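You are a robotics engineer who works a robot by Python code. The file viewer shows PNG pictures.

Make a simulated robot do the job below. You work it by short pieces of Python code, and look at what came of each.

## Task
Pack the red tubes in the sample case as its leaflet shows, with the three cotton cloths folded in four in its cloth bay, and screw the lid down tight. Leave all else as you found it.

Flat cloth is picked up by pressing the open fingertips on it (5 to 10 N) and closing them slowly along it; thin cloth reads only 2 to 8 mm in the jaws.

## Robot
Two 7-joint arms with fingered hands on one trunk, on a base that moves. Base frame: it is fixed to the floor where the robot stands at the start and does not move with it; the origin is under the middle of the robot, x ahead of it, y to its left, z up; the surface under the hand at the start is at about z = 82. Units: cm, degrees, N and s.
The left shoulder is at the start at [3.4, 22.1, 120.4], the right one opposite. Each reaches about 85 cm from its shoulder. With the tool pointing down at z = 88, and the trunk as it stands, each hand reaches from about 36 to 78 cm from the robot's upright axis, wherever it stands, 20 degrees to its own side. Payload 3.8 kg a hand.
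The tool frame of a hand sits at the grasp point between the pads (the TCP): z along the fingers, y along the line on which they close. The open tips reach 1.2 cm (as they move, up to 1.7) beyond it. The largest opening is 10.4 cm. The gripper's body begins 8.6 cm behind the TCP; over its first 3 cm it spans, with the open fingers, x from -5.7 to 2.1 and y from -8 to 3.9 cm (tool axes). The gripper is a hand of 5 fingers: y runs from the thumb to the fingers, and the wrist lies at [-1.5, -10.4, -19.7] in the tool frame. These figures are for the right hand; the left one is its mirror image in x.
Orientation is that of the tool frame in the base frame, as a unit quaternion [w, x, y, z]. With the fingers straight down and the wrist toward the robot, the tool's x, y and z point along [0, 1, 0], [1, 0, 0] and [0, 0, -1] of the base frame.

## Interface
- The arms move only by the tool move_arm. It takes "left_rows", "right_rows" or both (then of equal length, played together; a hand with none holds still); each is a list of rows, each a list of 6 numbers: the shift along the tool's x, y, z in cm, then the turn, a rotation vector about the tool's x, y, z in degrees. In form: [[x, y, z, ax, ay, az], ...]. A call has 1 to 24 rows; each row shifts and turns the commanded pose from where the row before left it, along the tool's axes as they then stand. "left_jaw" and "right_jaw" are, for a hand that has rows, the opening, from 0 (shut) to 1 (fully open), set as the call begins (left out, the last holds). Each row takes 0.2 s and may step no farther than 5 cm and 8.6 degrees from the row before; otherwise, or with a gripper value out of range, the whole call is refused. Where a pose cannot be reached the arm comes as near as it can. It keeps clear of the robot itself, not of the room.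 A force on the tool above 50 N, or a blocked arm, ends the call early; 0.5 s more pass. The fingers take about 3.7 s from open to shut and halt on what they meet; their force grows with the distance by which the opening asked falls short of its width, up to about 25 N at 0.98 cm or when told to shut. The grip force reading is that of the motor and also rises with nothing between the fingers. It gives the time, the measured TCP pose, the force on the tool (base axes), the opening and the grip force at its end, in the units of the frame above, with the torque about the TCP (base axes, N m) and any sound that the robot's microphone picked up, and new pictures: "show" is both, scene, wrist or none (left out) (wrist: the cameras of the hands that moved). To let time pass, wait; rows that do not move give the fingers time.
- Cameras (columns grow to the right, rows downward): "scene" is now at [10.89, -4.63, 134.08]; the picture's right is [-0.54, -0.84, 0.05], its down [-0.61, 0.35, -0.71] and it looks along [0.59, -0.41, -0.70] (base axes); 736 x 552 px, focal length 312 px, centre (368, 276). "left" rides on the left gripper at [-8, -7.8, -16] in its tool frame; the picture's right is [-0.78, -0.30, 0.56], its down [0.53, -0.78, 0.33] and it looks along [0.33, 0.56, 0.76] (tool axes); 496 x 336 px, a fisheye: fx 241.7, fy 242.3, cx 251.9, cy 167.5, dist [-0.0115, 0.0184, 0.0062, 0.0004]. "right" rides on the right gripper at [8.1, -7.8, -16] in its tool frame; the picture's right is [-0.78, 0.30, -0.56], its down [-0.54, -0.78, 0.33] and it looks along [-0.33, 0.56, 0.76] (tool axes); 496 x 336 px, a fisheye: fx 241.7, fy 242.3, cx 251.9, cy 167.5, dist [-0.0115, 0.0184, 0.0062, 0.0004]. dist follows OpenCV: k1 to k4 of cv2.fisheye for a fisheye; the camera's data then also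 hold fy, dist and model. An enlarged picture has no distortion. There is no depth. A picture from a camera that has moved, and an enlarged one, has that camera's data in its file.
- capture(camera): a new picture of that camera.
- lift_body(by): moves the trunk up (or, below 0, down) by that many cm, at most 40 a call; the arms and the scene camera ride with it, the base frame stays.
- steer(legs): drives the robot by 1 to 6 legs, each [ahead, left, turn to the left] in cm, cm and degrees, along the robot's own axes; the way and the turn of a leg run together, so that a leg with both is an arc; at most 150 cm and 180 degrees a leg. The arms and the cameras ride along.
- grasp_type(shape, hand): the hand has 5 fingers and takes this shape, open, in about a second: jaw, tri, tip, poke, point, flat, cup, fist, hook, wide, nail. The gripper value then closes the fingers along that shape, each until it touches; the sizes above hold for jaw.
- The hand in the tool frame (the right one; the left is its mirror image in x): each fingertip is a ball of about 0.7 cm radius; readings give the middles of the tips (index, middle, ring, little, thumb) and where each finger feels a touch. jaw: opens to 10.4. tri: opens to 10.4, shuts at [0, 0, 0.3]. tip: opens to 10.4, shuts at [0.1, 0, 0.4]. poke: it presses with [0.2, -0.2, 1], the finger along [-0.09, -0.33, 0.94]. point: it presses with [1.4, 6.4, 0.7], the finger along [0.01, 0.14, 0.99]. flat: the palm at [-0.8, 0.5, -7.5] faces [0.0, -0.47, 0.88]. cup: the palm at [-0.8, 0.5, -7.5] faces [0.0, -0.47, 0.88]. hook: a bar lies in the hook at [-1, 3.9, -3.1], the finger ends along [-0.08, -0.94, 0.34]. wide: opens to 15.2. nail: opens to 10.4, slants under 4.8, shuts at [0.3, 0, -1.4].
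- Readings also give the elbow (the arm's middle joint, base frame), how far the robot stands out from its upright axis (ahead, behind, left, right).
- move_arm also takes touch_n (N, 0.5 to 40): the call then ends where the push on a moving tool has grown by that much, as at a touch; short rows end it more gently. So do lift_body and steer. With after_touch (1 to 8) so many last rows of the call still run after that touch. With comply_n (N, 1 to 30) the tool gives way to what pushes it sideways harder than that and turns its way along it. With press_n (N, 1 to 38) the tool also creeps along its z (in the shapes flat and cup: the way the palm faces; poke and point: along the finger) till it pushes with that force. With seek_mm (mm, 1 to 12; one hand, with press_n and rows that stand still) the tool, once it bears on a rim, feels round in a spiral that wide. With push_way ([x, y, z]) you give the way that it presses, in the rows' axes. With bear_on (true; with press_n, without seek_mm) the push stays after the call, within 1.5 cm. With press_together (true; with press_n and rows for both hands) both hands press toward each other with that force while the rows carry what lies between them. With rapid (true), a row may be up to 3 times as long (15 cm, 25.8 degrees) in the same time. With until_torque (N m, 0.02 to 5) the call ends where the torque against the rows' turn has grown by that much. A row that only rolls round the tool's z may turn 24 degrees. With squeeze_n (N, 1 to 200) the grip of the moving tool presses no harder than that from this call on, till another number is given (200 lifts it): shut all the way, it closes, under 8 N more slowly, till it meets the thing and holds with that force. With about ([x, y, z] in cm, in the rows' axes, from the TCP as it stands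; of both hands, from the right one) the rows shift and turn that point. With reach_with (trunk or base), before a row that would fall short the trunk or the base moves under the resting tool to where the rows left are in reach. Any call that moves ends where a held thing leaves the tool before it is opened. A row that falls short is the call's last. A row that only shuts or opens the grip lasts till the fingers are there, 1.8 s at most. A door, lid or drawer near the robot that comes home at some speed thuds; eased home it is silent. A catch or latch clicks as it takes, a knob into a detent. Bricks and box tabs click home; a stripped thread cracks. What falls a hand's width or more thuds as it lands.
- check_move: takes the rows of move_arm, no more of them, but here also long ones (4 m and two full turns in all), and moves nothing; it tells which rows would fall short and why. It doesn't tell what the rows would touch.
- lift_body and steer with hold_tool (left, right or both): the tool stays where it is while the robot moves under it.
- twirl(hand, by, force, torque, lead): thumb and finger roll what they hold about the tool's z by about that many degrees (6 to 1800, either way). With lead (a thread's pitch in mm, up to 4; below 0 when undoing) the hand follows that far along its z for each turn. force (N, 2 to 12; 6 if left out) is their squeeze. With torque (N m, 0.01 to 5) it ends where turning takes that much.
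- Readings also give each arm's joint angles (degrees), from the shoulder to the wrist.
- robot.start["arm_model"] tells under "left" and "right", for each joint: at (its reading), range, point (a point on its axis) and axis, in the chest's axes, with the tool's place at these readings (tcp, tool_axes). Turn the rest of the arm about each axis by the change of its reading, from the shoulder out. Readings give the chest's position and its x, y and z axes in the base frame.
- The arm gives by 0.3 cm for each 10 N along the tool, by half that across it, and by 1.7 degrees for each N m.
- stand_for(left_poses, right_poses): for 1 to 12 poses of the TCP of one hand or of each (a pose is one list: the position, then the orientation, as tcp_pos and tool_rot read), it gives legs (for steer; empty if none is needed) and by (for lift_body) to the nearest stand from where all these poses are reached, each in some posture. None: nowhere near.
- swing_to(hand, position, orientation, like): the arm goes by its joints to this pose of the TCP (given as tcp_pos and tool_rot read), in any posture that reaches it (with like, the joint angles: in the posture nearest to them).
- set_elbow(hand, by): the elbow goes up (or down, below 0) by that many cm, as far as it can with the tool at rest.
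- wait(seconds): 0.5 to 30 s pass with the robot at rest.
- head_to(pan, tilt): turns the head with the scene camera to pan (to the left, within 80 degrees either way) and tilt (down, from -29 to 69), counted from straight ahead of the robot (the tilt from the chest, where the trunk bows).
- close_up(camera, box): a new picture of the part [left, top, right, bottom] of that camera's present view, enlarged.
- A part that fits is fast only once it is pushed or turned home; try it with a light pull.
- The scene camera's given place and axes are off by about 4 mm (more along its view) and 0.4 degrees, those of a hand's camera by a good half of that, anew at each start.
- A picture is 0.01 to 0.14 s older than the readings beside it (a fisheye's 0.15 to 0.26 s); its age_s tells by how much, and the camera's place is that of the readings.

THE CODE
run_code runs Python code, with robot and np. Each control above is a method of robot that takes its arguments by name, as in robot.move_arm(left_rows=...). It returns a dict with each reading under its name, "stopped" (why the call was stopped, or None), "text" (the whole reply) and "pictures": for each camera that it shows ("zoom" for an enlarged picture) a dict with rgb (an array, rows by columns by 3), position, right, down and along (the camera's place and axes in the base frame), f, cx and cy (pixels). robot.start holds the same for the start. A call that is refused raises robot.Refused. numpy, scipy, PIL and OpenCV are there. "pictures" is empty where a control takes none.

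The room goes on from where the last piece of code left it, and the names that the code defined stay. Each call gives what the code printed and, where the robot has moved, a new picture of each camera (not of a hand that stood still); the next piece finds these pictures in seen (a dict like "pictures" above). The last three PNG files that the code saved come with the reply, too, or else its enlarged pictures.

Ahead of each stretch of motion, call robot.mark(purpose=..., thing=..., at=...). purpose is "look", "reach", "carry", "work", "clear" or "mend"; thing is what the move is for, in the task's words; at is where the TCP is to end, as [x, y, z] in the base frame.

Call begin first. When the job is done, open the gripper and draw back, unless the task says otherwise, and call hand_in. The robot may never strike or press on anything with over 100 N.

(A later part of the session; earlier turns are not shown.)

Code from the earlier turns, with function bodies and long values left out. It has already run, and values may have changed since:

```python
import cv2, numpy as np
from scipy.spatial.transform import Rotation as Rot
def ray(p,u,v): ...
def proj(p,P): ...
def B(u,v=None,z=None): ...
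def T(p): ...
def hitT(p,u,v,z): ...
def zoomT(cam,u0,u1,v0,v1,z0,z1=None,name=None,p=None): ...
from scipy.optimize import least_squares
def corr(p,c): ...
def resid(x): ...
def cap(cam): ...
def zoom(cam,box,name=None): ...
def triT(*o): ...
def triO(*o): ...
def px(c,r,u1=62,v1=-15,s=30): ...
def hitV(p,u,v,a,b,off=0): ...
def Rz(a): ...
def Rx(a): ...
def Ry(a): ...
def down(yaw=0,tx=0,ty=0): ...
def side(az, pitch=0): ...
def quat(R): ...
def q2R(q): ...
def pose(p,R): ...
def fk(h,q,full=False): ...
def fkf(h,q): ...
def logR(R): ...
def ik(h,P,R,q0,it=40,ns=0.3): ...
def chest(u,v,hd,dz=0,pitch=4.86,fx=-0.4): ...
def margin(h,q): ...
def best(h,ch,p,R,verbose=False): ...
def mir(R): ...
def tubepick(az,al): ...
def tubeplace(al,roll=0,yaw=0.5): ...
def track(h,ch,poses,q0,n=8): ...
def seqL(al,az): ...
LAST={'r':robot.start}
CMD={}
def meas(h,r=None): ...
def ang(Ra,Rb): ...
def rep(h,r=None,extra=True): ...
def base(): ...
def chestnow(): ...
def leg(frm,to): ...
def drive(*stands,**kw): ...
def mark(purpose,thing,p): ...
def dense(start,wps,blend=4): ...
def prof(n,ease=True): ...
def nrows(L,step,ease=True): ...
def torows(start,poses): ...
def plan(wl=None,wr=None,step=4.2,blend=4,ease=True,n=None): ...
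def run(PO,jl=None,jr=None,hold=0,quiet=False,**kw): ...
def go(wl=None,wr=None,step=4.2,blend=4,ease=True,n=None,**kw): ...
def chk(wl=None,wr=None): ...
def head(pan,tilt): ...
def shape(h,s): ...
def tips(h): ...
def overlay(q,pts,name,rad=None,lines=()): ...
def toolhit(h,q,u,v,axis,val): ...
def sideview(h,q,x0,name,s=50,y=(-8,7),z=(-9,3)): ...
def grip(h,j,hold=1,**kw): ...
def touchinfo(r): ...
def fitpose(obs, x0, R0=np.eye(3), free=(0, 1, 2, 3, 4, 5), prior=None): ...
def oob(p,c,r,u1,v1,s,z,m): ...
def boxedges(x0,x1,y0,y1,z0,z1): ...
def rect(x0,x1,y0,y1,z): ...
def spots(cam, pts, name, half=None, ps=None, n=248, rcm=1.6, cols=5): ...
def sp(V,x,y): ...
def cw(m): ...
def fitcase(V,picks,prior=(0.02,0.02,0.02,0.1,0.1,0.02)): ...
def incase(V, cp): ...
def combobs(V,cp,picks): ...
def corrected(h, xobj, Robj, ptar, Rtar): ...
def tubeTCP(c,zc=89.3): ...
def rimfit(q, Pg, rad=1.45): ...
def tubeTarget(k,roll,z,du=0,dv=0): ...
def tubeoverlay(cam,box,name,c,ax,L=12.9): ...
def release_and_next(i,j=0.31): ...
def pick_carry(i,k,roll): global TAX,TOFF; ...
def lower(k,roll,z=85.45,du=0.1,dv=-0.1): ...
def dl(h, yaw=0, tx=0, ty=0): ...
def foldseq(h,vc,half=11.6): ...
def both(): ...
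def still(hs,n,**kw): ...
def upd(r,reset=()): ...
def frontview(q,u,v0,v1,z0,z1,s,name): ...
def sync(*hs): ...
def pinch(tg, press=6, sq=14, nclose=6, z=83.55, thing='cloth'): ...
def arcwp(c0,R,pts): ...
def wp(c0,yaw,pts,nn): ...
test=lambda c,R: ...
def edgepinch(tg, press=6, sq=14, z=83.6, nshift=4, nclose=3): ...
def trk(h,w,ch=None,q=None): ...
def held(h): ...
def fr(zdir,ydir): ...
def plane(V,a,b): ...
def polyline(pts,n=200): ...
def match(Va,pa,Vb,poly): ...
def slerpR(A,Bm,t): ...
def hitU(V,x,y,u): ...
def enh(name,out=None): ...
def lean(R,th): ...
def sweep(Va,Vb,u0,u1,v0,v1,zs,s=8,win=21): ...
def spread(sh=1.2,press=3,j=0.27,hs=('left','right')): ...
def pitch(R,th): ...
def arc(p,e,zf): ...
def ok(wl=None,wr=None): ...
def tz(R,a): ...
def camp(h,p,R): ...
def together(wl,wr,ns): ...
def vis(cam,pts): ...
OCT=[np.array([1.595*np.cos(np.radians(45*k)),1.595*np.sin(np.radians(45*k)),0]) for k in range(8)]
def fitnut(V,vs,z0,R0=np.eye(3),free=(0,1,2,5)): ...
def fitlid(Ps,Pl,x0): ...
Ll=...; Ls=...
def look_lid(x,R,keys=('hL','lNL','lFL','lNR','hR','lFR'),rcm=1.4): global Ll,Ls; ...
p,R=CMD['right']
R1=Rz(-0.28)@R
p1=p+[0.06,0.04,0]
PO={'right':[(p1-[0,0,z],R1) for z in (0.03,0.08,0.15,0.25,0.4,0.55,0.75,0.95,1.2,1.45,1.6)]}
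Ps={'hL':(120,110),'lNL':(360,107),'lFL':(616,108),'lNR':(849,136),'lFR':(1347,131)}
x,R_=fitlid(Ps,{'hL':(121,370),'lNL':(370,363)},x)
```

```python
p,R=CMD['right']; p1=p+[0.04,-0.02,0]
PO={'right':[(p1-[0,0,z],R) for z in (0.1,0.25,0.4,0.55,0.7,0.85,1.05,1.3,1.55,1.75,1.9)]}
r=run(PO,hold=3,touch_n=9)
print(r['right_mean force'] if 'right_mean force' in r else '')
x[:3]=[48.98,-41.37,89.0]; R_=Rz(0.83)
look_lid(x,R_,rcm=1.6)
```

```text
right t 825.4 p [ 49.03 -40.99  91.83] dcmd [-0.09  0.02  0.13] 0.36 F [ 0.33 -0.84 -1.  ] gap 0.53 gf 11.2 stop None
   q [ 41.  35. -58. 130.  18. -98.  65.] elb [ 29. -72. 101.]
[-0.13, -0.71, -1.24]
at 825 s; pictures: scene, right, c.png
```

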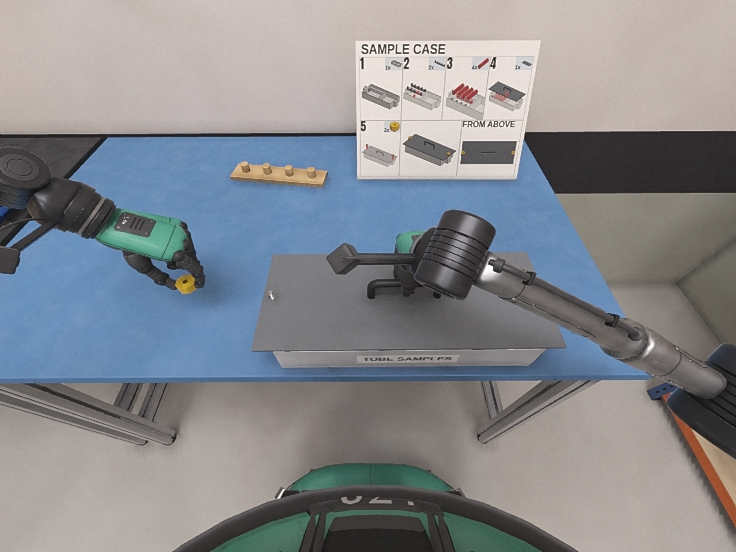

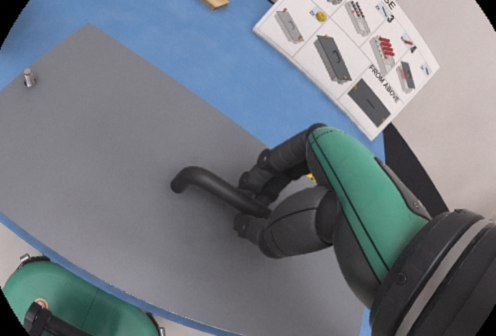

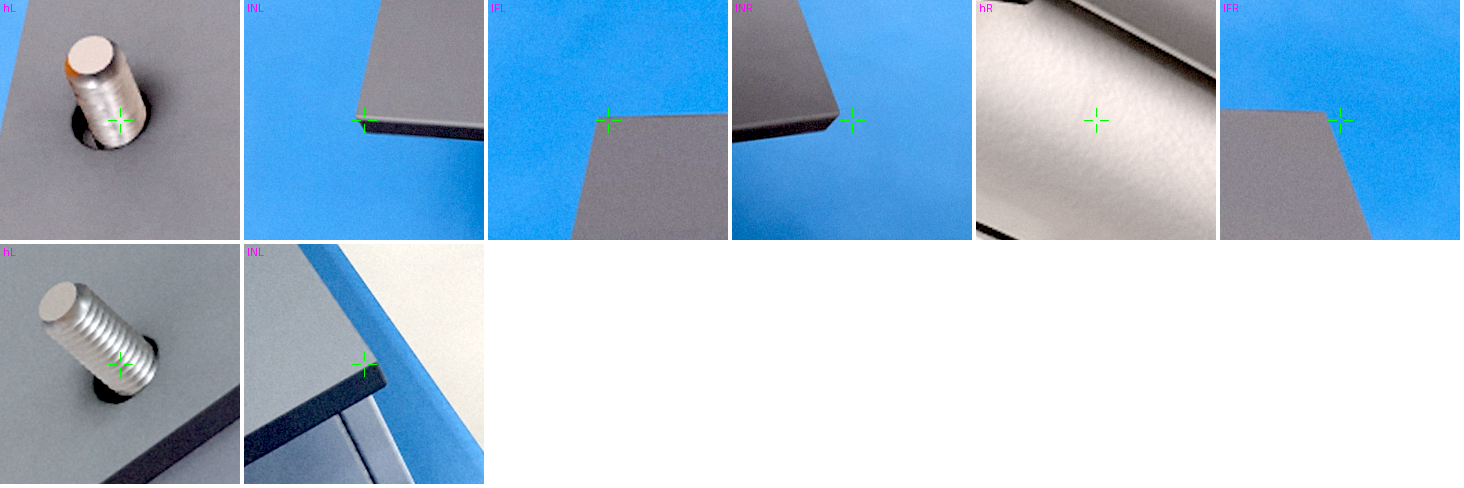

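```python
Vl=zoom('left',[225,175,295,245],'a.png')
mark('clear','lid',[57,-48,99])
p,R=CMD['right']
r=still(['right'],3,jr=0.33,quiet=True)
wr=[(p+[0,0,4.5],R),([57,-48,99],dl('right',45))]
r=go(None,wr,step=2.8,blend=2,quiet=True)
Vs=zoomT('scene',38,66,-68,-15,86,96,'b.png')
Vl=zoom('left',[225,175,295,245],'a.png')
```

```text
at 831 s; pictures: scene, right, b.png, a.png
```

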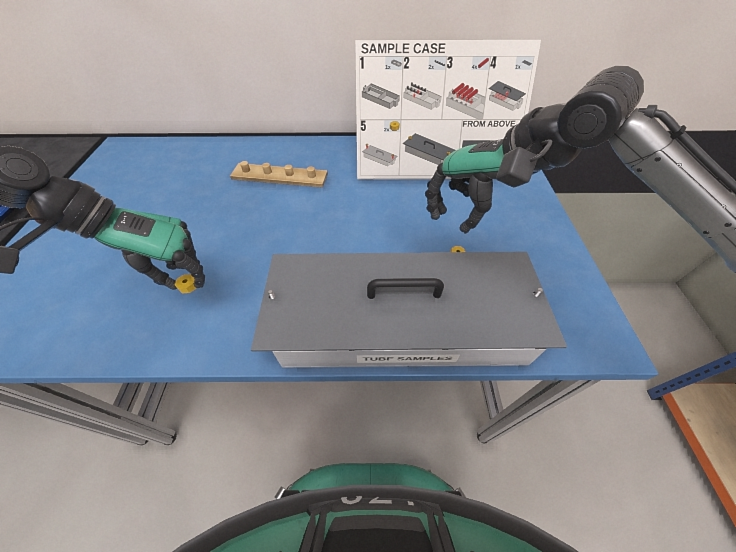

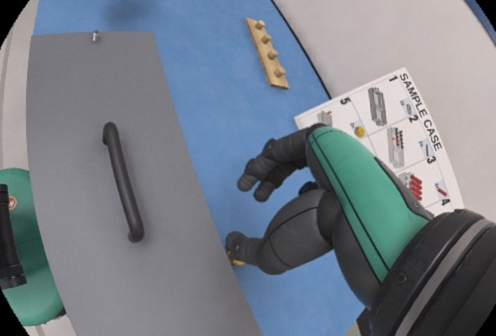

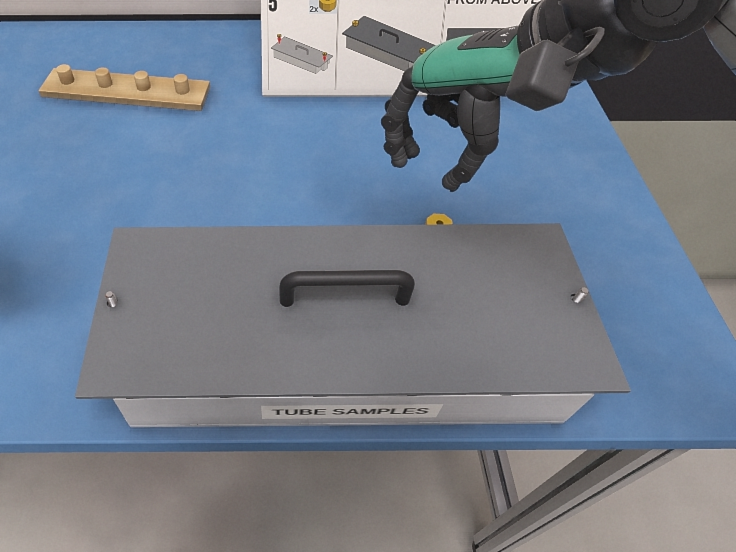

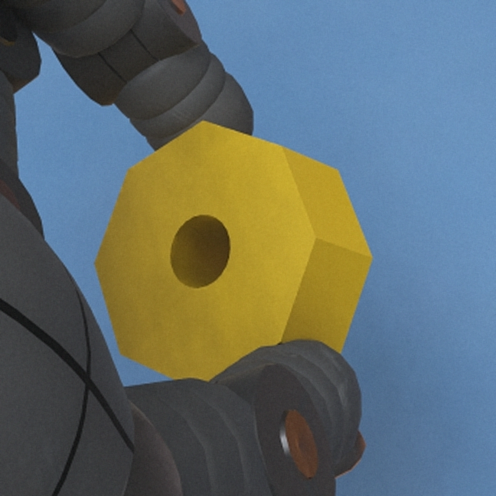

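```python
def fitnut2(obs,c0,yaw0,h=None):
    # obs: (V,x,y,k,level) level 0 top, 1 bottom of the octagon; k=None: centre of the top face
    O=[(T(V['position']),T(ray(V,x,y)),k,l) for V,x,y,k,l in obs]
    def f(y):
        R=Rot.from_rotvec(np.radians([y[3],y[4],0])).as_matrix()@Rz(y[5]); hh=h or y[6]
        return np.concatenate([np.cross(d,y[:3]+R@((OCT[k] if k is not None else np.zeros(3))-[0,0,l*hh])-o) for o,d,k,l in O]+[[1e-4*(y[6]-1.5)]])
    s=least_squares(f,[*c0,0,0,yaw0,1.5]); y=s.x
    return y,Rot.from_rotvec(np.radians([y[3],y[4],0])).as_matrix()@Rz(y[5]),np.abs(s.fun).max()
def autonut(V,top,bot,c0,extra=(),h=None):
    Q=np.array([hitT(V,*v,c0[2]) for v in top]); c=np.array(c0); d=Q-hitT(V,*top[0],c0[2])*0-hitT(V,*c0px,c0[2])
    a=np.degrees(np.arctan2(d[:,1],d[:,0])); off=np.degrees(np.angle(np.exp(8j*np.radians(a)).mean()))/8
    ks=np.round((a-off)/45).astype(int)%8
    obs=[(V,*v,k,0) for v,k in zip(top,ks)]+[(V,*v,ks[i],1) for i,v in bot]+[(V,*c0px,None,0)]+list(extra)
    return fitnut2(obs,hitT(V,*c0px,c0[2]),off,h)
c0px=(200,251); pl,Rl=meas('left')
y,Rn,e=autonut(Vl,[(203,121),(280,144),(316,238),(280,344),(121,355),(95,263),(128,170)],[(1,(338,169)),(2,(373,259))],pl+[0,0,0.45])
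print(y.round(2),e,'top centre in tool',(Rl.T@(y[:3]-pl)).round(2),'axis in tool',(Rl.T@Rn[:,2]).round(3))
print(np.array(LAST['r'].get('left_fingertips',[])))
Vs=zoomT('scene',47,53,-8,-2,89,93,'b.png')
```

```text
[ 49.89  -4.94  91.61   0.     2.35 -18.11   1.28] 0.020097314040550707 top centre in tool [ 0.01 -0.14 -0.53] axis in tool [ 0.04  0.   -1.  ]
[[-0.17  1.91  0.43]
 [ 0.94 -0.17 -5.94]
 [ 2.52 -0.4  -6.65]
 [ 3.71 -0.57 -7.12]
 [-0.05 -1.99  0.34]]
at 831 s; pictures: b.png
```

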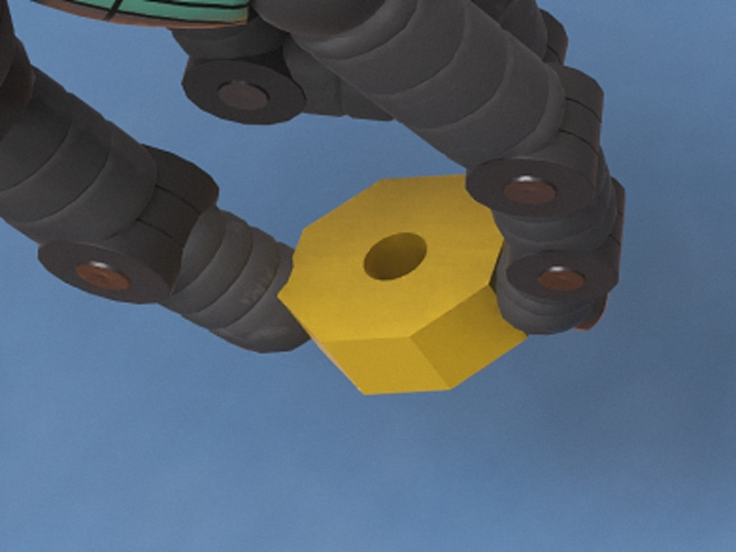

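```python
c0px=(395,256)
y2,Rn2,e=autonut(Vs,[(382,181),(303,229),(279,294),(329,341),(411,337),(489,285)],[(3,(364,395)),(4,(450,389))],y[:3],h=1.28); print(y2.round(2),e)
ax=(Rn[:,2]+Rn2[:,2]); ax/=np.linalg.norm(ax); w=np.cross(ax,[0,0,1]); D=Rot.from_rotvec(w).as_matrix(); print(np.degrees(w))
p,R=CMD['left']; D=Rz(8)@D
tgt=np.array([48.64,-19.26,90.5+1.85+0.9]); pL1=tgt+D@(p-y[:3]); RL1=D@R
RNr=dl('right',84.8)
mark('carry','left nut',pL1-[0,0,0.9])
shape('right','tip')
wl=[(p+[-0.4,-5,3],slerpR(R,RL1,0.5)),(pL1+[0,1,0.8],RL1),(pL1,RL1)]
wr=[([63,-53,95],dl('right',75)),([63.6,-53.55,91],RNr),([63.6,-53.55,87.5],RNr)]
trk('left',wl); trk('right',wr)
if ok(wl,wr):
    r=go(wl,wr,step=2.2,blend=2,hold=2,jr=0.44)
    Vl=zoom('left',[225,175,305,255],'a.png'); Vs=zoomT('scene',46,51.5,-22.5,-16,89,94,'b.png'); Vr=zoomT('right',60.5,66.5,-57,-50,82,88,'c.png')
```

```text
[ 50.31  -4.99  91.04   1.45   1.31 -17.34   1.5 ] 0.05111347341060579
[-0.72 -1.83  0.  ]
right tip [[0.08, 5.56, 0.24], [-0.96, -0.56, -4.33], [-2.49, -0.71, -5.52], [-3.64, -0.79, -6.24], [0.0, -5.91, 0.22]] 10.15
left [ 49.6 -10.   94. ] margin 33.4 err 0.0 elbow z 116.8 [ 61.  79. -64. 111. 113. -63. -60.]
left [ 48.8 -18.3  93.4] margin 24.4 err 0.0 elbow z 114.3 [ 56.  72. -60. 120.  98. -57. -39.]
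left [ 48.8 -19.3  92.6] margin 24.4 err 0.0 elbow z 113.1 [ 53.  69. -58. 120.  95. -57. -38.]
right [ 63 -53  95] margin 31.8 err 0.0 elbow z 107.6 [ 60.  44. -48.  84.  90. -77. -47.]
right [ 63.6 -53.6  91. ] margin 37.5 err 0.0 elbow z 109.0 [ 62.  41. -53.  74.  95. -77. -63.]
right [ 63.6 -53.6  87.5] margin 38.0 err 0.0 elbow z 108.0 [ 60.  40. -55.  71.  95. -74. -66.]
left t 834.9 p [ 48.65 -19.39  92.71] dcmd [-0.13 -0.08  0.06] 0.19 F [ 0.78 -0.33  0.1 ] gap 2.62 gf 9.4 stop None
   q [ 71.  72. -78. 120.  99. -52. -39.] elb [ 23.  13. 116.]
right t 834.9 p [ 63.5  -53.58  87.51] dcmd [-0.1  -0.03  0.01] 0.29 F [-0.74 -0.3   0.  ] gap 4.58 gf 0.1 stop None
   q [ 53.  36. -43.  72.  87. -80. -66.] elb [ 32. -73. 106.]
at 835 s; pictures: scene, right, left, a.png, b.png, c.png
```

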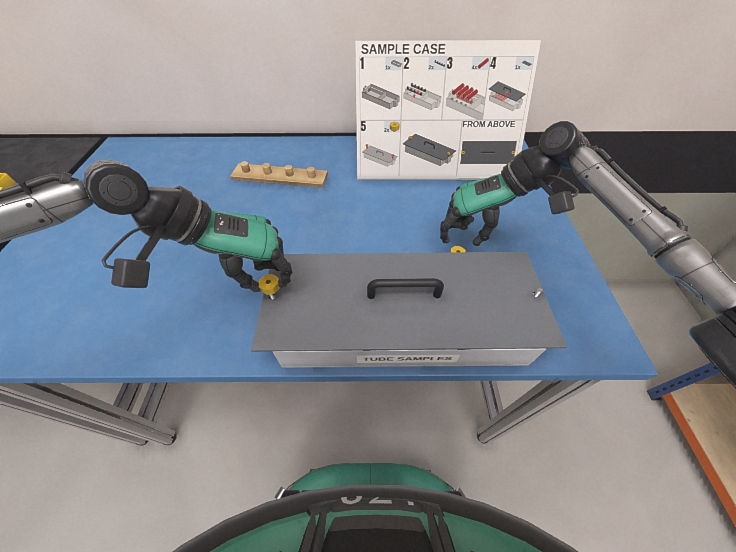

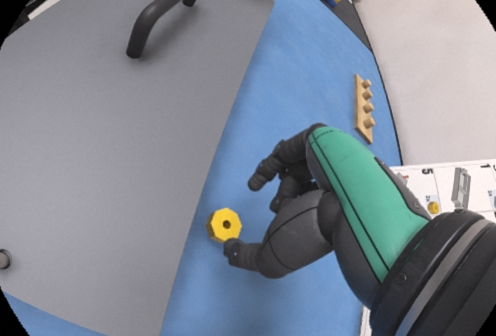

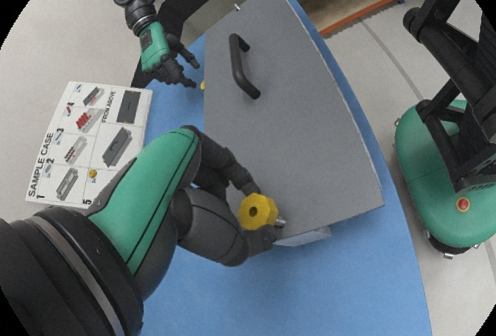

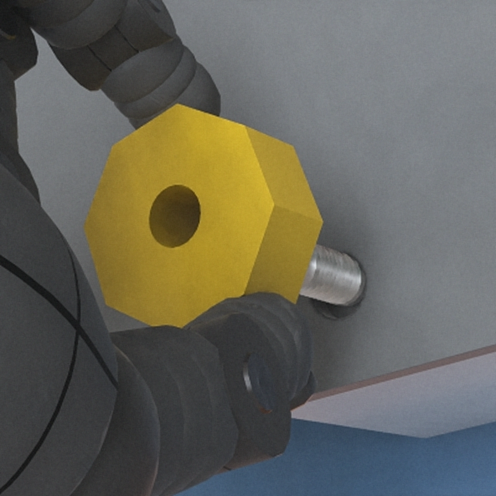

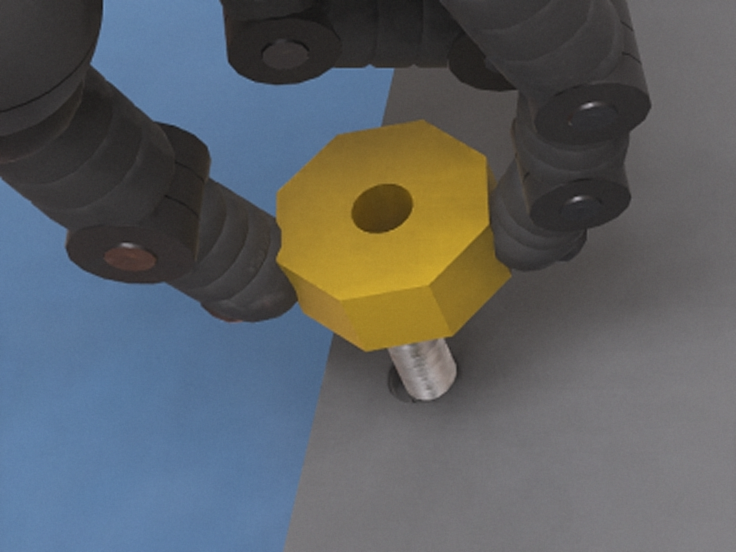

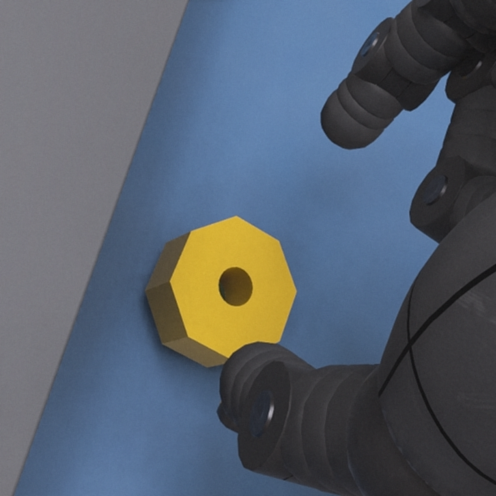

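```python
def lateral(pairs):
    A=[];b=[]
    for V,nut,stud,zn,zs in pairs:
        c=T(V['position']); S=hitT(V,*stud,zs); N=hitT(V,*nut,zn); d=(S-c)[:2]; d/=np.linalg.norm(d); n=np.array([-d[1],d[0]])
        A.append(n); b.append(n@(N-S)[:2]); print(' az',np.degrees(np.arctan2(d[1],d[0])).round(),'stud',S.round(2),'nut',N.round(2),'lat',round(b[-1],3))
    return np.linalg.lstsq(np.array(A),np.array(b),rcond=None)[0]
c0px=(175,216); pl,Rl=meas('left')
y,Rn,e=autonut(Vl,[(177,104),(245,126),(274,205),(246,295),(106,305),(85,226),(113,149)],[(1,(293,146)),(2,(323,222))],pl+[0,0,0.5],h=1.28); print(y.round(2),e)
c0px=(381,208)
y2,Rn2,e=autonut(Vs,[(337,135),(279,191),(277,259),(340,301),(430,285),(490,225),(487,155),(423,120)],[(3,(366,351)),(4,(452,335)),(5,(511,274))],y[:3],h=1.28); print(y2.round(2),e)
off=lateral([(Vs,(381,208),(429,377),y[2],89.0),(Vl,(175,216),(338,279),y[2],89.0)]); print('nut - stud',off.round(2))
x,R_,e=fitnut(Vr,[(237,215),(279,240),(297,292),(280,342),(187,337),(170,283),(190,231)],83.9); print('right nut',x.round(2),e); print(proj(Vr,B(tips('right')[[0,4]])).round())
```

```text
[ 48.69 -19.3   93.12  -0.91  -0.22 -10.09   1.5 ] 0.026640537309235768
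[ 48.82 -19.57  93.12  -0.39  -0.79 -10.25   1.5 ] 0.026153200669071452
 az 30.0 stud [ 48.65 -19.23  89.  ] nut [ 48.82 -19.54  93.12] lat -0.348
 az -30.0 stud [ 48.49 -19.04  89.  ] nut [ 48.69 -19.31  93.12] lat -0.135
nut - stud [ 0.21 -0.28]
right nut [ 63.62 -53.96  84.16   0.     0.    17.49] 0.026755069317898617
[[346. 124.]
 [256. 387.]]
at 835 s; pictures: none, as the robot has not moved
```

```python
p,R=CMD['left']; R1=Rot.from_rotvec(np.radians([0.6,0.4,0])).as_matrix()@R
pL=p+[-0.21,0.28,-0.45]
pR=np.array([63.7,-53.93,83.78]); RNr=dl('right',85)
mark('reach','right nut',pR)
r=go([(pL,R1)],[(pR,RNr)],step=1.4,quiet=True)
r=still(['right'],6,jr=0.1,squeeze_n=10); rep('left')
print(np.array(r['right_fingertips'])[[0,4]].tolist())
Vl=zoom('left',[225,175,305,255],'a.png'); Vs=zoomT('scene',46,51.5,-22.5,-16,89,94,'b.png'); Vr=zoom('right',[205,175,280,250],'c.png')
```

```text
right t 838.6 p [ 63.63 -53.95  83.81] dcmd [-0.07 -0.02  0.03] 0.45 F [-0.65 -0.26  0.2 ] gap 2.65 gf 9.5 stop None
   q [ 51.  34. -43.  67.  86. -77. -70.] elb [ 32. -73. 105.]
left t 838.6 p [ 48.51 -19.14  92.27] dcmd [-0.06 -0.11  0.07] 0.31 F [ 0.48 -0.13  0.3 ] gap 2.62 gf 10.1 stop None
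   q [ 70.  72. -78. 120.  99. -52. -39.] elb [ 23.  13. 116.]
[[0.09, 1.87, 0.43], [-0.01, -2.02, 0.3]]
at 839 s; pictures: scene, right, left, a.png, b.png, c.png
```

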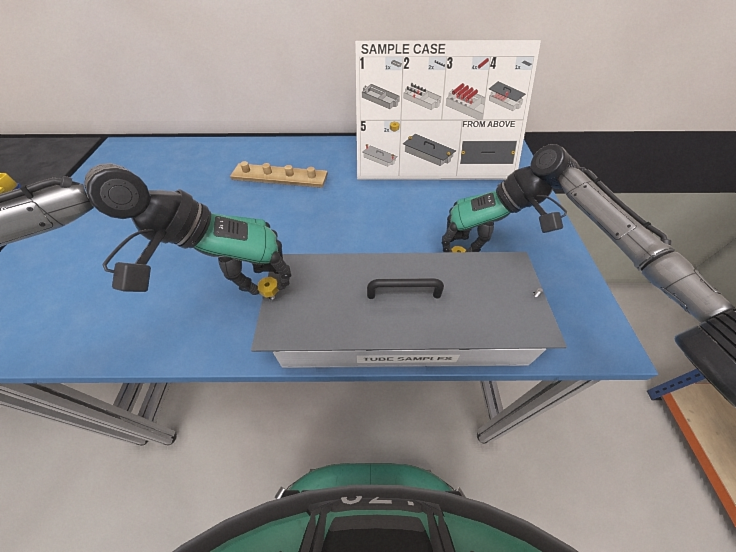

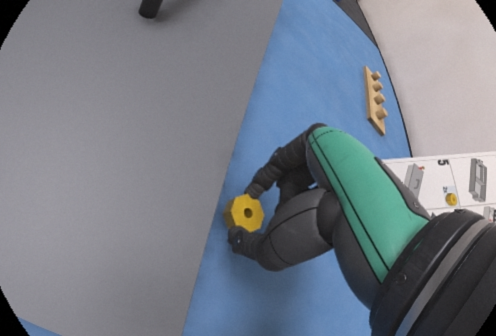

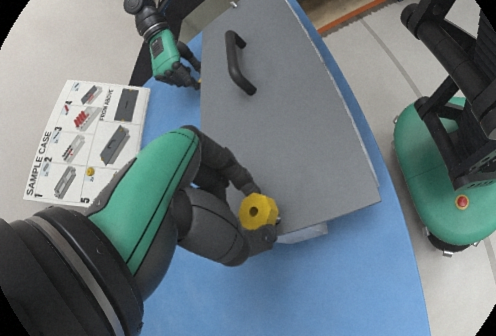

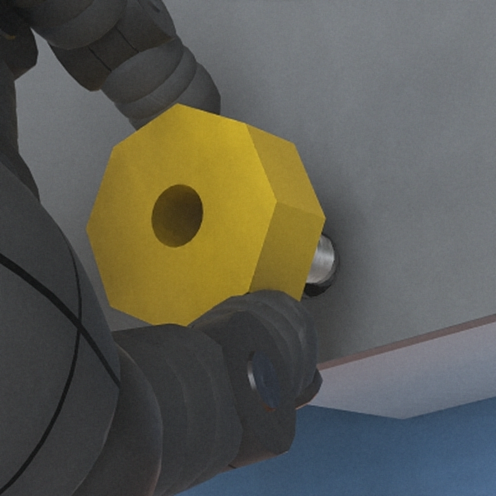

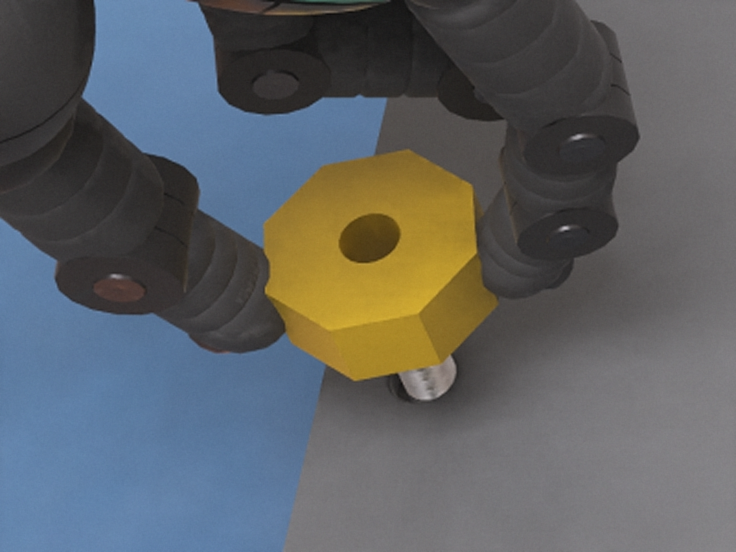

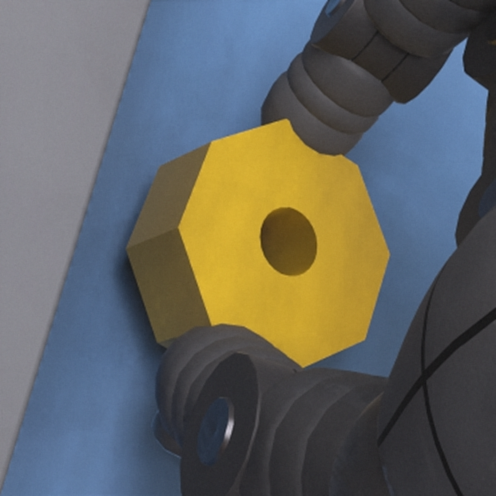

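```python
off=lateral([(Vs,(369,238),(429,377),92.68,89.0),(Vl,(177,215),(311,260),92.68,89.0)]); print('nut - stud',off.round(2))
c0px=(289,241); pr,Rr=meas('right')
yr,Rnr,e=autonut(Vr,[(287,119),(211,141),(179,226),(304,367),(364,340),(389,254),(358,165)],[(1,(162,165)),(2,(127,246))],pr+[0,0,0.3],h=1.28); print(yr.round(2),e,(Rr.T@(yr[:3]-pr)).round(2))
print(proj(Vr,B(tips('right')[[0,4]])).round())
```

```text
az 30.0 stud [ 48.65 -19.24  89.  ] nut [ 48.6  -19.3   92.68] lat -0.032
 az -30.0 stud [ 48.52 -19.04  89.  ] nut [ 48.51 -19.07  92.68] lat -0.032
nut - stud [ 0.   -0.04]
[ 63.68 -53.92  84.05  -2.27   1.54  17.04   1.5 ] 0.08592543465358293 [-0.05  0.03 -0.24]
[[297. 124.]
 [212. 397.]]
at 839 s; pictures: none, as the robot has not moved
```

```python
mark('work','left nut',[48.55,-19.0,90.4])
p,R=CMD['left']; p=p+[0,0.03,0]; z0=meas('left')[0][2]
r=run({'left':[(p-[0,0,z],R) for z in np.arange(0.12,1.0,0.12)]},touch_n=3)
print('down',z0-meas('left')[0][2],r['left_moment'],np.array(r['left_fingertips'])[[0,4]].tolist())
Vl=zoom('left',[225,175,305,255],'a.png'); Vs=zoomT('scene',46,51.5,-22.5,-16,89,94,'b.png')
```

```text
left t 840.6 p [ 48.49 -19.11  91.33] dcmd [-0.08 -0.1   0.09] 0.23 F [ 0.28 -0.43  0.  ] gap 2.58 gf 10.1 stop None
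   q [ 69.  72. -78. 119.  98. -51. -39.] elb [ 23.  13. 116.]
down 0.9399999999999977 [0.03, 0.13, -0.06] [[-0.17, 1.91, 0.43], [0.03, -2.0, 0.22]]
at 841 s; pictures: scene, left, a.png, b.png
```

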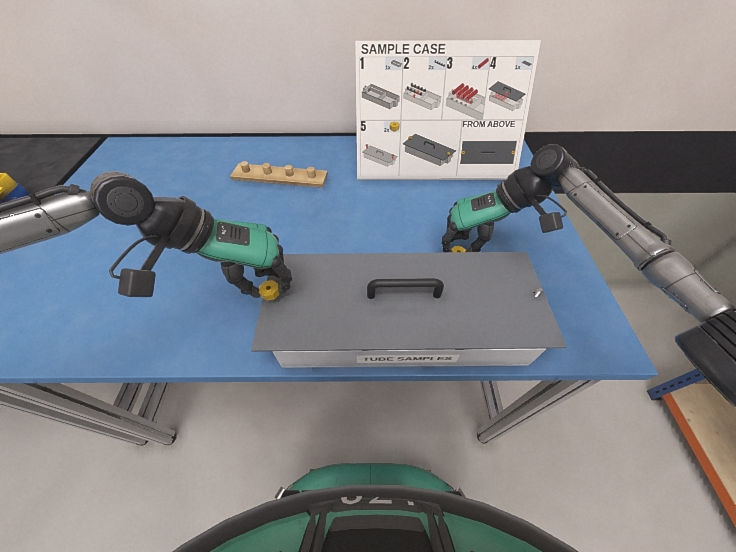

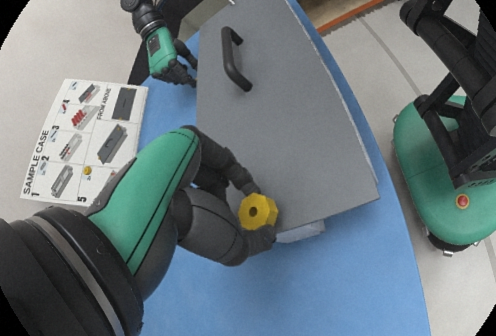

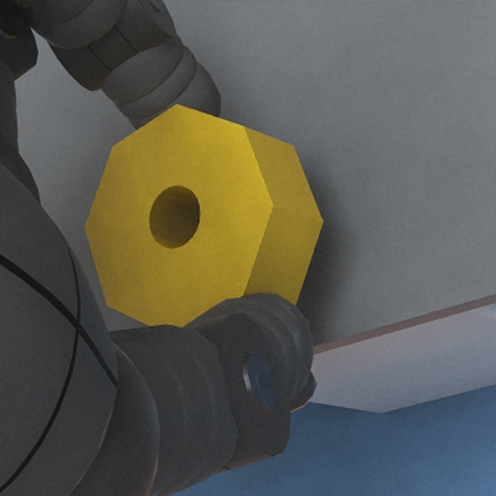

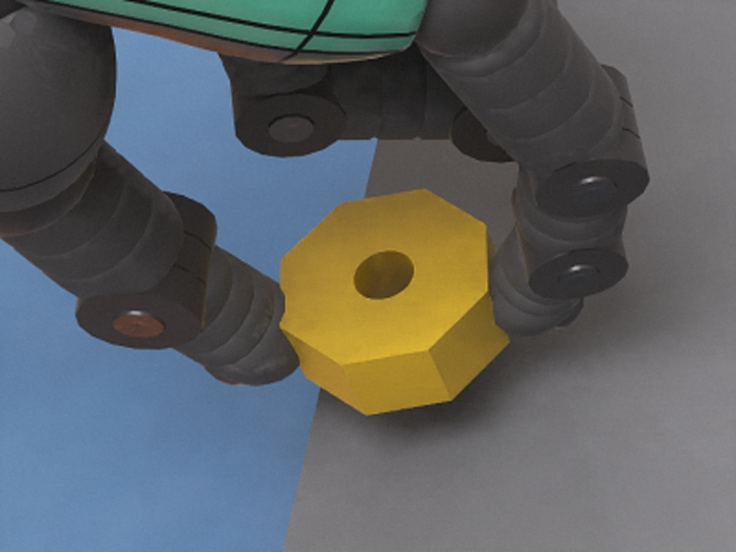

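```python
p,R=CMD['left']; z0=meas('left')[0][2]
r=run({'left':[(p-[0,0,z],R) for z in np.arange(0.1,0.95,0.1)]},touch_n=2.5)
print('down',z0-meas('left')[0][2],r['left_moment'],np.array(r['left_fingertips'])[[0,4]].tolist())
Vl=zoom('left',[225,175,305,255],'a.png'); Vs=zoomT('scene',46,51.5,-22.5,-16,89,94,'b.png')
```

```text
TEXT: ["left joints allow a turn about the tool's z of: [160.0, -170.0]", "stopped in row 5 (left hand): the force on the tool changed by as much as was asked; the commanded pose now lies on the row's line, as far along as the tool got"]
left t 842.1 p [ 48.44 -19.12  91.11] dcmd [0. 0. 0.] 0.0 F [-0.17 -0.39  1.5 ] gap 2.58 gf 9.8 stop stopped in row 5 (left hand): the force on the tool changed by as much as was asked; the commanded pose now lies on the row's line, as far along as the tool got
   q [ 69.  72. -78. 119.  98. -50. -39.] elb [ 23.  13. 116.]
down 0.21999999999999886 [0.08, 0.06, -0.03] [[-0.09, 2.0, 0.42], [0.03, -2.0, 0.22]]
at 842 s; pictures: scene, a.png, b.png
```

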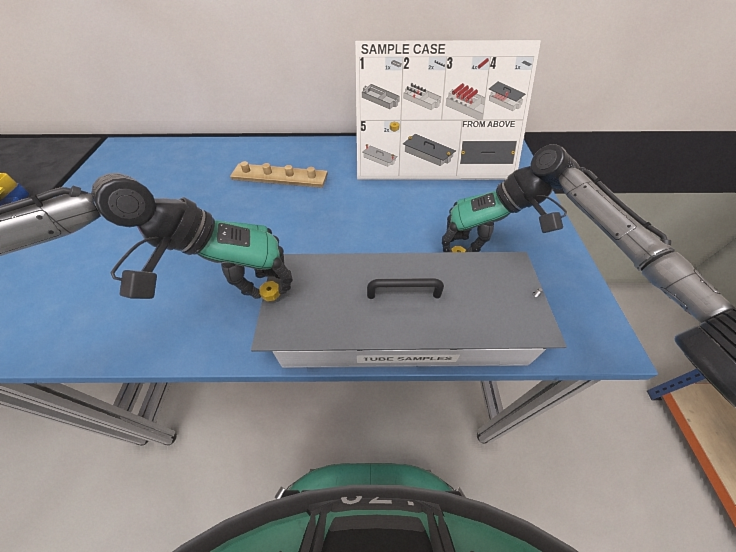

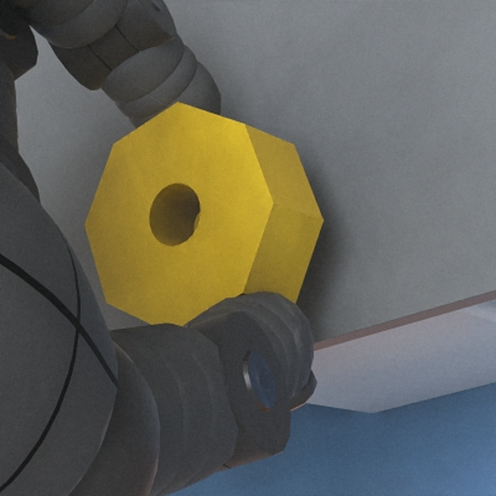

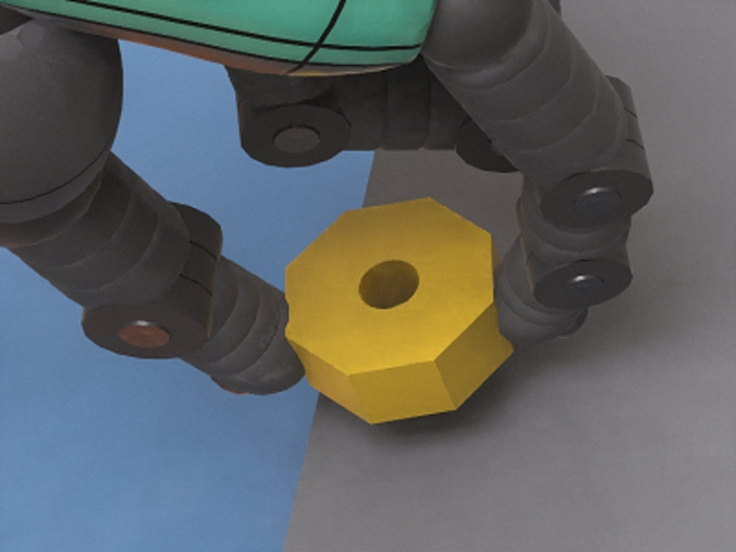

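```python
r=upd(robot.twirl(hand='left',by=720,force=6,torque=0.15,lead=1.25),('left',))
print([l for l in r['text'].split('\n') if not l.startswith(('right_','chest','trunk','robot','stands','head'))]); rep('left')
Vl=zoom('left',[225,175,305,255],'a.png'); Vs=zoomT('scene',46,51.5,-22.5,-16,89,94,'b.png')
```

```text
['time_s: 882.0', 'left_tcp_pos: [38.01, -35.72, 90.86]', 'left_tool_rot: [0.004, 0.997, -0.078, 0.015]', 'left_force: [0.4, -0.2, 0.4]', 'left_moment: [0.04, 0.03, -0.03]', 'left_finger_gap: 3.38', 'left_finger_force: 0.2', 'left_shape: tip', 'left_fingertips: [[-0.09, 2.37, 0.34], [0.82, -0.34, -5.03], [2.48, -0.48, -5.84], [3.71, -0.7, -6.5], [-0.12, -2.43, 0.29]]', 'left_joint angles: [68.7, 71.6, -78.6, 119.0, 97.9, -50.2, -39.7]', 'left_elbow: [26.2, 3.79, 115.7]', 'fingers rolled: 720.0', 'strokes: 20']
left t 882.0 p [ 48.56 -19.05  90.86] dcmd [0. 0. 0.] 0.0 F [ 0.45 -0.04  0.4 ] gap 3.38 gf 0.2 stop None
   q [ 69.  72. -79. 119.  98. -50. -40.] elb [ 23.  13. 116.]
at 882 s; pictures: scene, left, a.png, b.png
```

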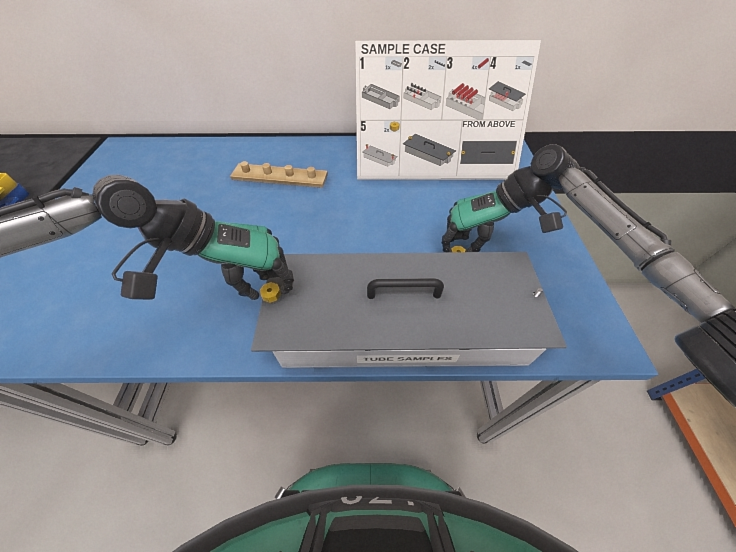

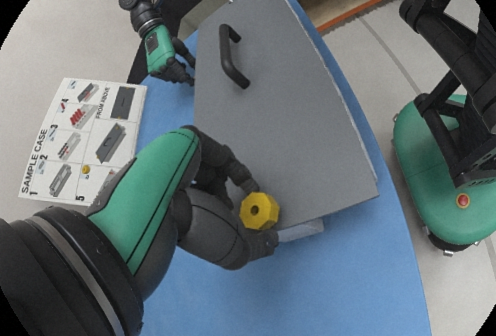

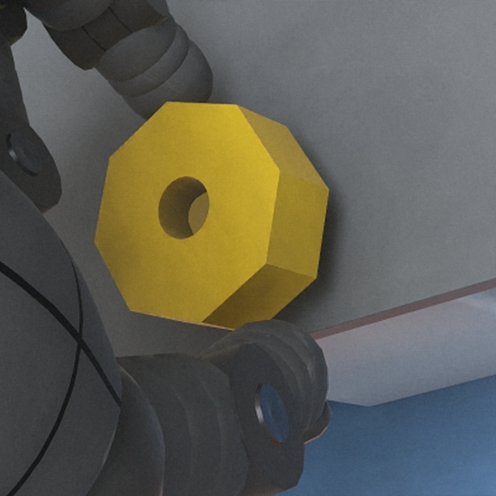

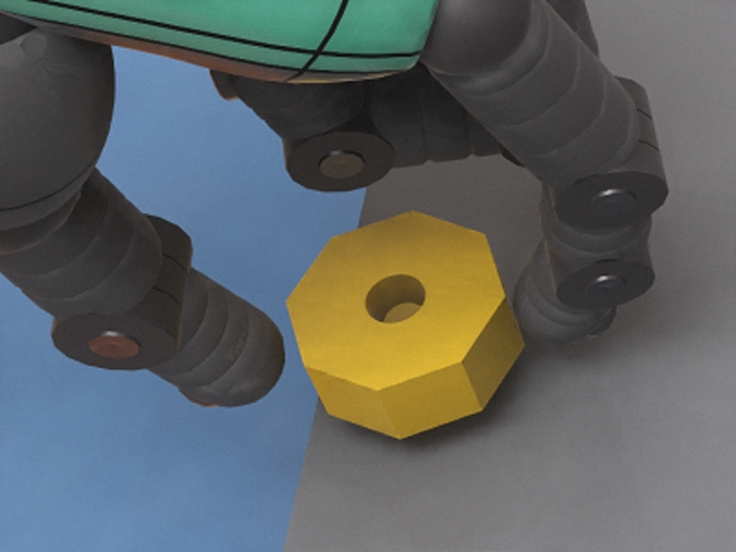

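```python
def ztop(V,x,y,S):
    c=T(V['position']); d=hitT(V,x,y,85)-c; t=((S[:2]-c[:2])@d[:2])/(d[:2]@d[:2]); P=c+d*t; return P.round(2)
sL=np.array([48.67,-19.25,90.5])
print(ztop(Vs,389,284,sL),ztop(Vs,395,299,sL))
r=upd(robot.twirl(hand='left',by=1080,force=6,torque=0.15,lead=1.25),('left',))
print([l for l in r['text'].split('\n') if not l.startswith(('right_','chest','trunk','robot','stands','head'))]); rep('left')
Vl=zoom('left',[225,175,305,255],'a.png'); Vs=zoomT('scene',46,51.5,-22.5,-16,89,94,'b.png')
```

```text
[ 48.67 -19.25  91.43] [ 48.67 -19.25  91.05]
['time_s: 926.4', 'left_tcp_pos: [38.04, -35.82, 90.94]', 'left_tool_rot: [0.002, 0.939, -0.344, 0.017]', 'left_force: [0.2, -0.4, 0.4]', 'left_mean force: [0.37, -0.64, 0.75]', 'left_moment: [0.05, -0.01, -0.03]', 'left_finger_gap: 3.12', 'left_finger_force: 0.0', 'left_shape: tip', 'left_fingertips: [[0.09, 2.46, 0.54], [0.8, -0.28, -5.09], [2.55, -0.66, -5.56], [3.69, -0.83, -6.37], [-0.03, -2.51, 0.29]]', 'left_joint angles: [68.7, 61.5, -74.8, 106.6, 110.1, -70.3, -72.7]', 'left_elbow: [29.11, -0.0, 113.91]', 'fingers rolled: 515.0', 'strokes: 16', 'stopped: the twist at the wrist rose to the torque asked for']
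left t 926.4 p [ 48.62 -19.13  90.94] dcmd [0. 0. 0.] 0.0 F [ 0.33 -0.3   0.4 ] gap 3.12 gf 0.0 stop the twist at the wrist rose to the torque asked for
   q [ 69.  62. -75. 107. 110. -70. -73.] elb [ 27.  11. 114.]
at 926 s; pictures: scene, left, a.png, b.png
```

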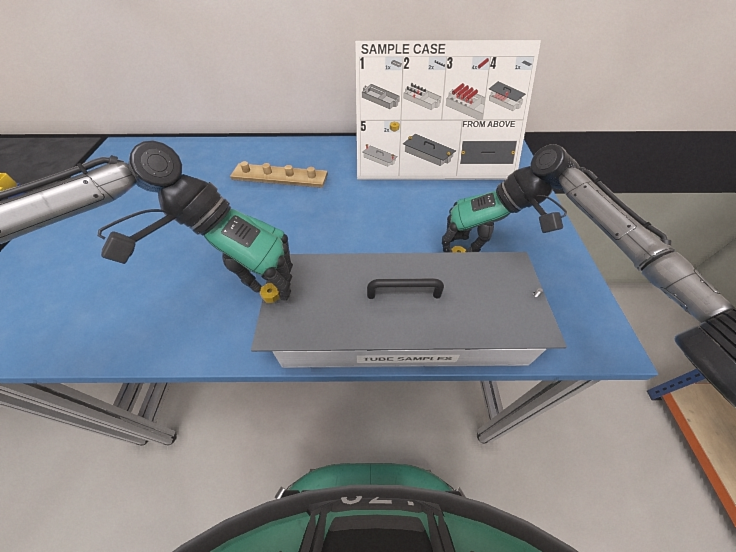

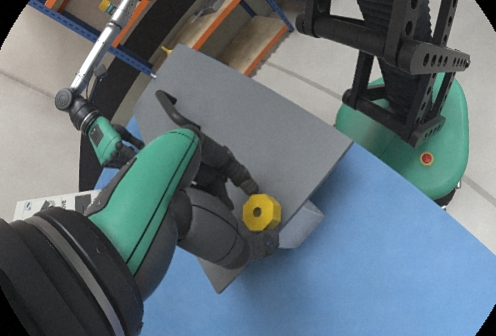

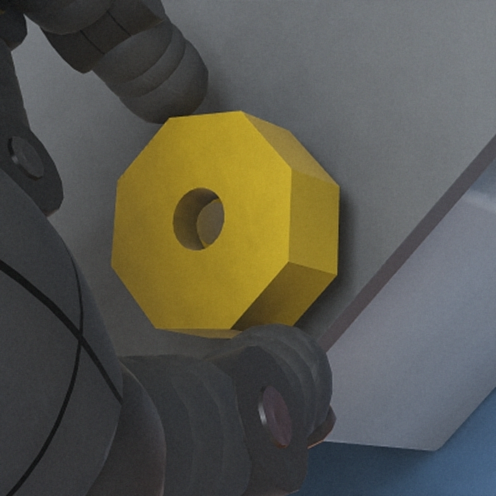

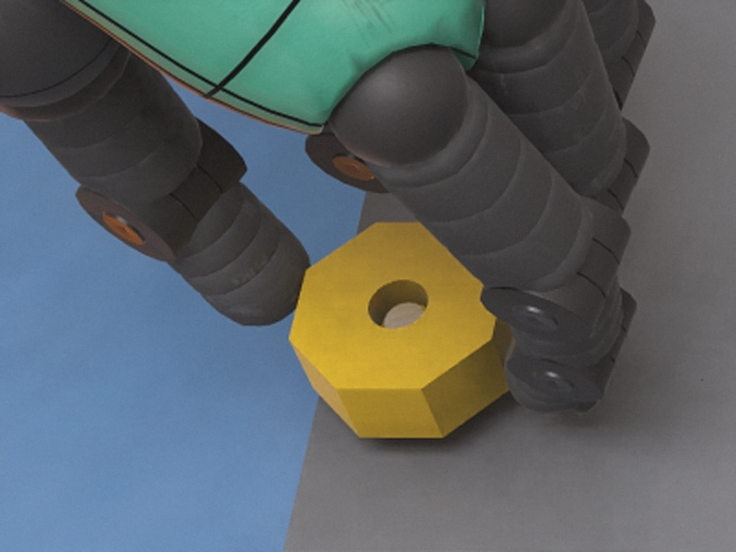

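```python
print(ztop(Vs,398,304,sL))
p,R=CMD['right']; RS=dl('right',80)
pS=np.array([49.3,-63.46,93.0])
wr=[(p+[0.3,0,8],R),([57,-59,95],dl('right',82)),(pS+[0.5,0,1],RS),(pS,RS)]
trk('right',wr)
mark('carry','right nut',pS-[0,0,1.7])
if ok(None,wr):
    r=go(None,wr,step=2.6,blend=2.5,hold=2)
    Vr=zoom('right',[195,175,280,260],'a.png'); Vs=zoomT('scene',46.5,52,-66.5,-60.5,89,94,'b.png')
```

```text
[ 48.67 -19.25  90.91]
right [ 64.  -53.9  91.8] margin 34.5 err 0.0 elbow z 105.1 [ 61.  39. -49.  73.  93. -81. -63.]
right [ 57 -59  95] margin 35.0 err 0.0 elbow z 108.8 [ 55.  59. -48.  94. 102. -77. -57.]
right [ 49.8 -63.5  94. ] margin 35.6 err 0.0 elbow z 111.5 [ 41.  78. -42. 108. 111. -67. -61.]
right [ 49.3 -63.5  93. ] margin 34.9 err 0.0 elbow z 115.1 [ 36.  78. -38. 109. 110. -66. -61.]
right t 929.6 p [ 49.15 -63.48  93.05] dcmd [-0.15 -0.02  0.05] 0.56 F [-0.48 -0.41  0.  ] gap 2.6 gf 9.8 stop None
   q [ 24.  75. -24. 110. 106. -70. -60.] elb [ 18. -86. 113.]
at 930 s; pictures: scene, right, left, a.png, b.png
```

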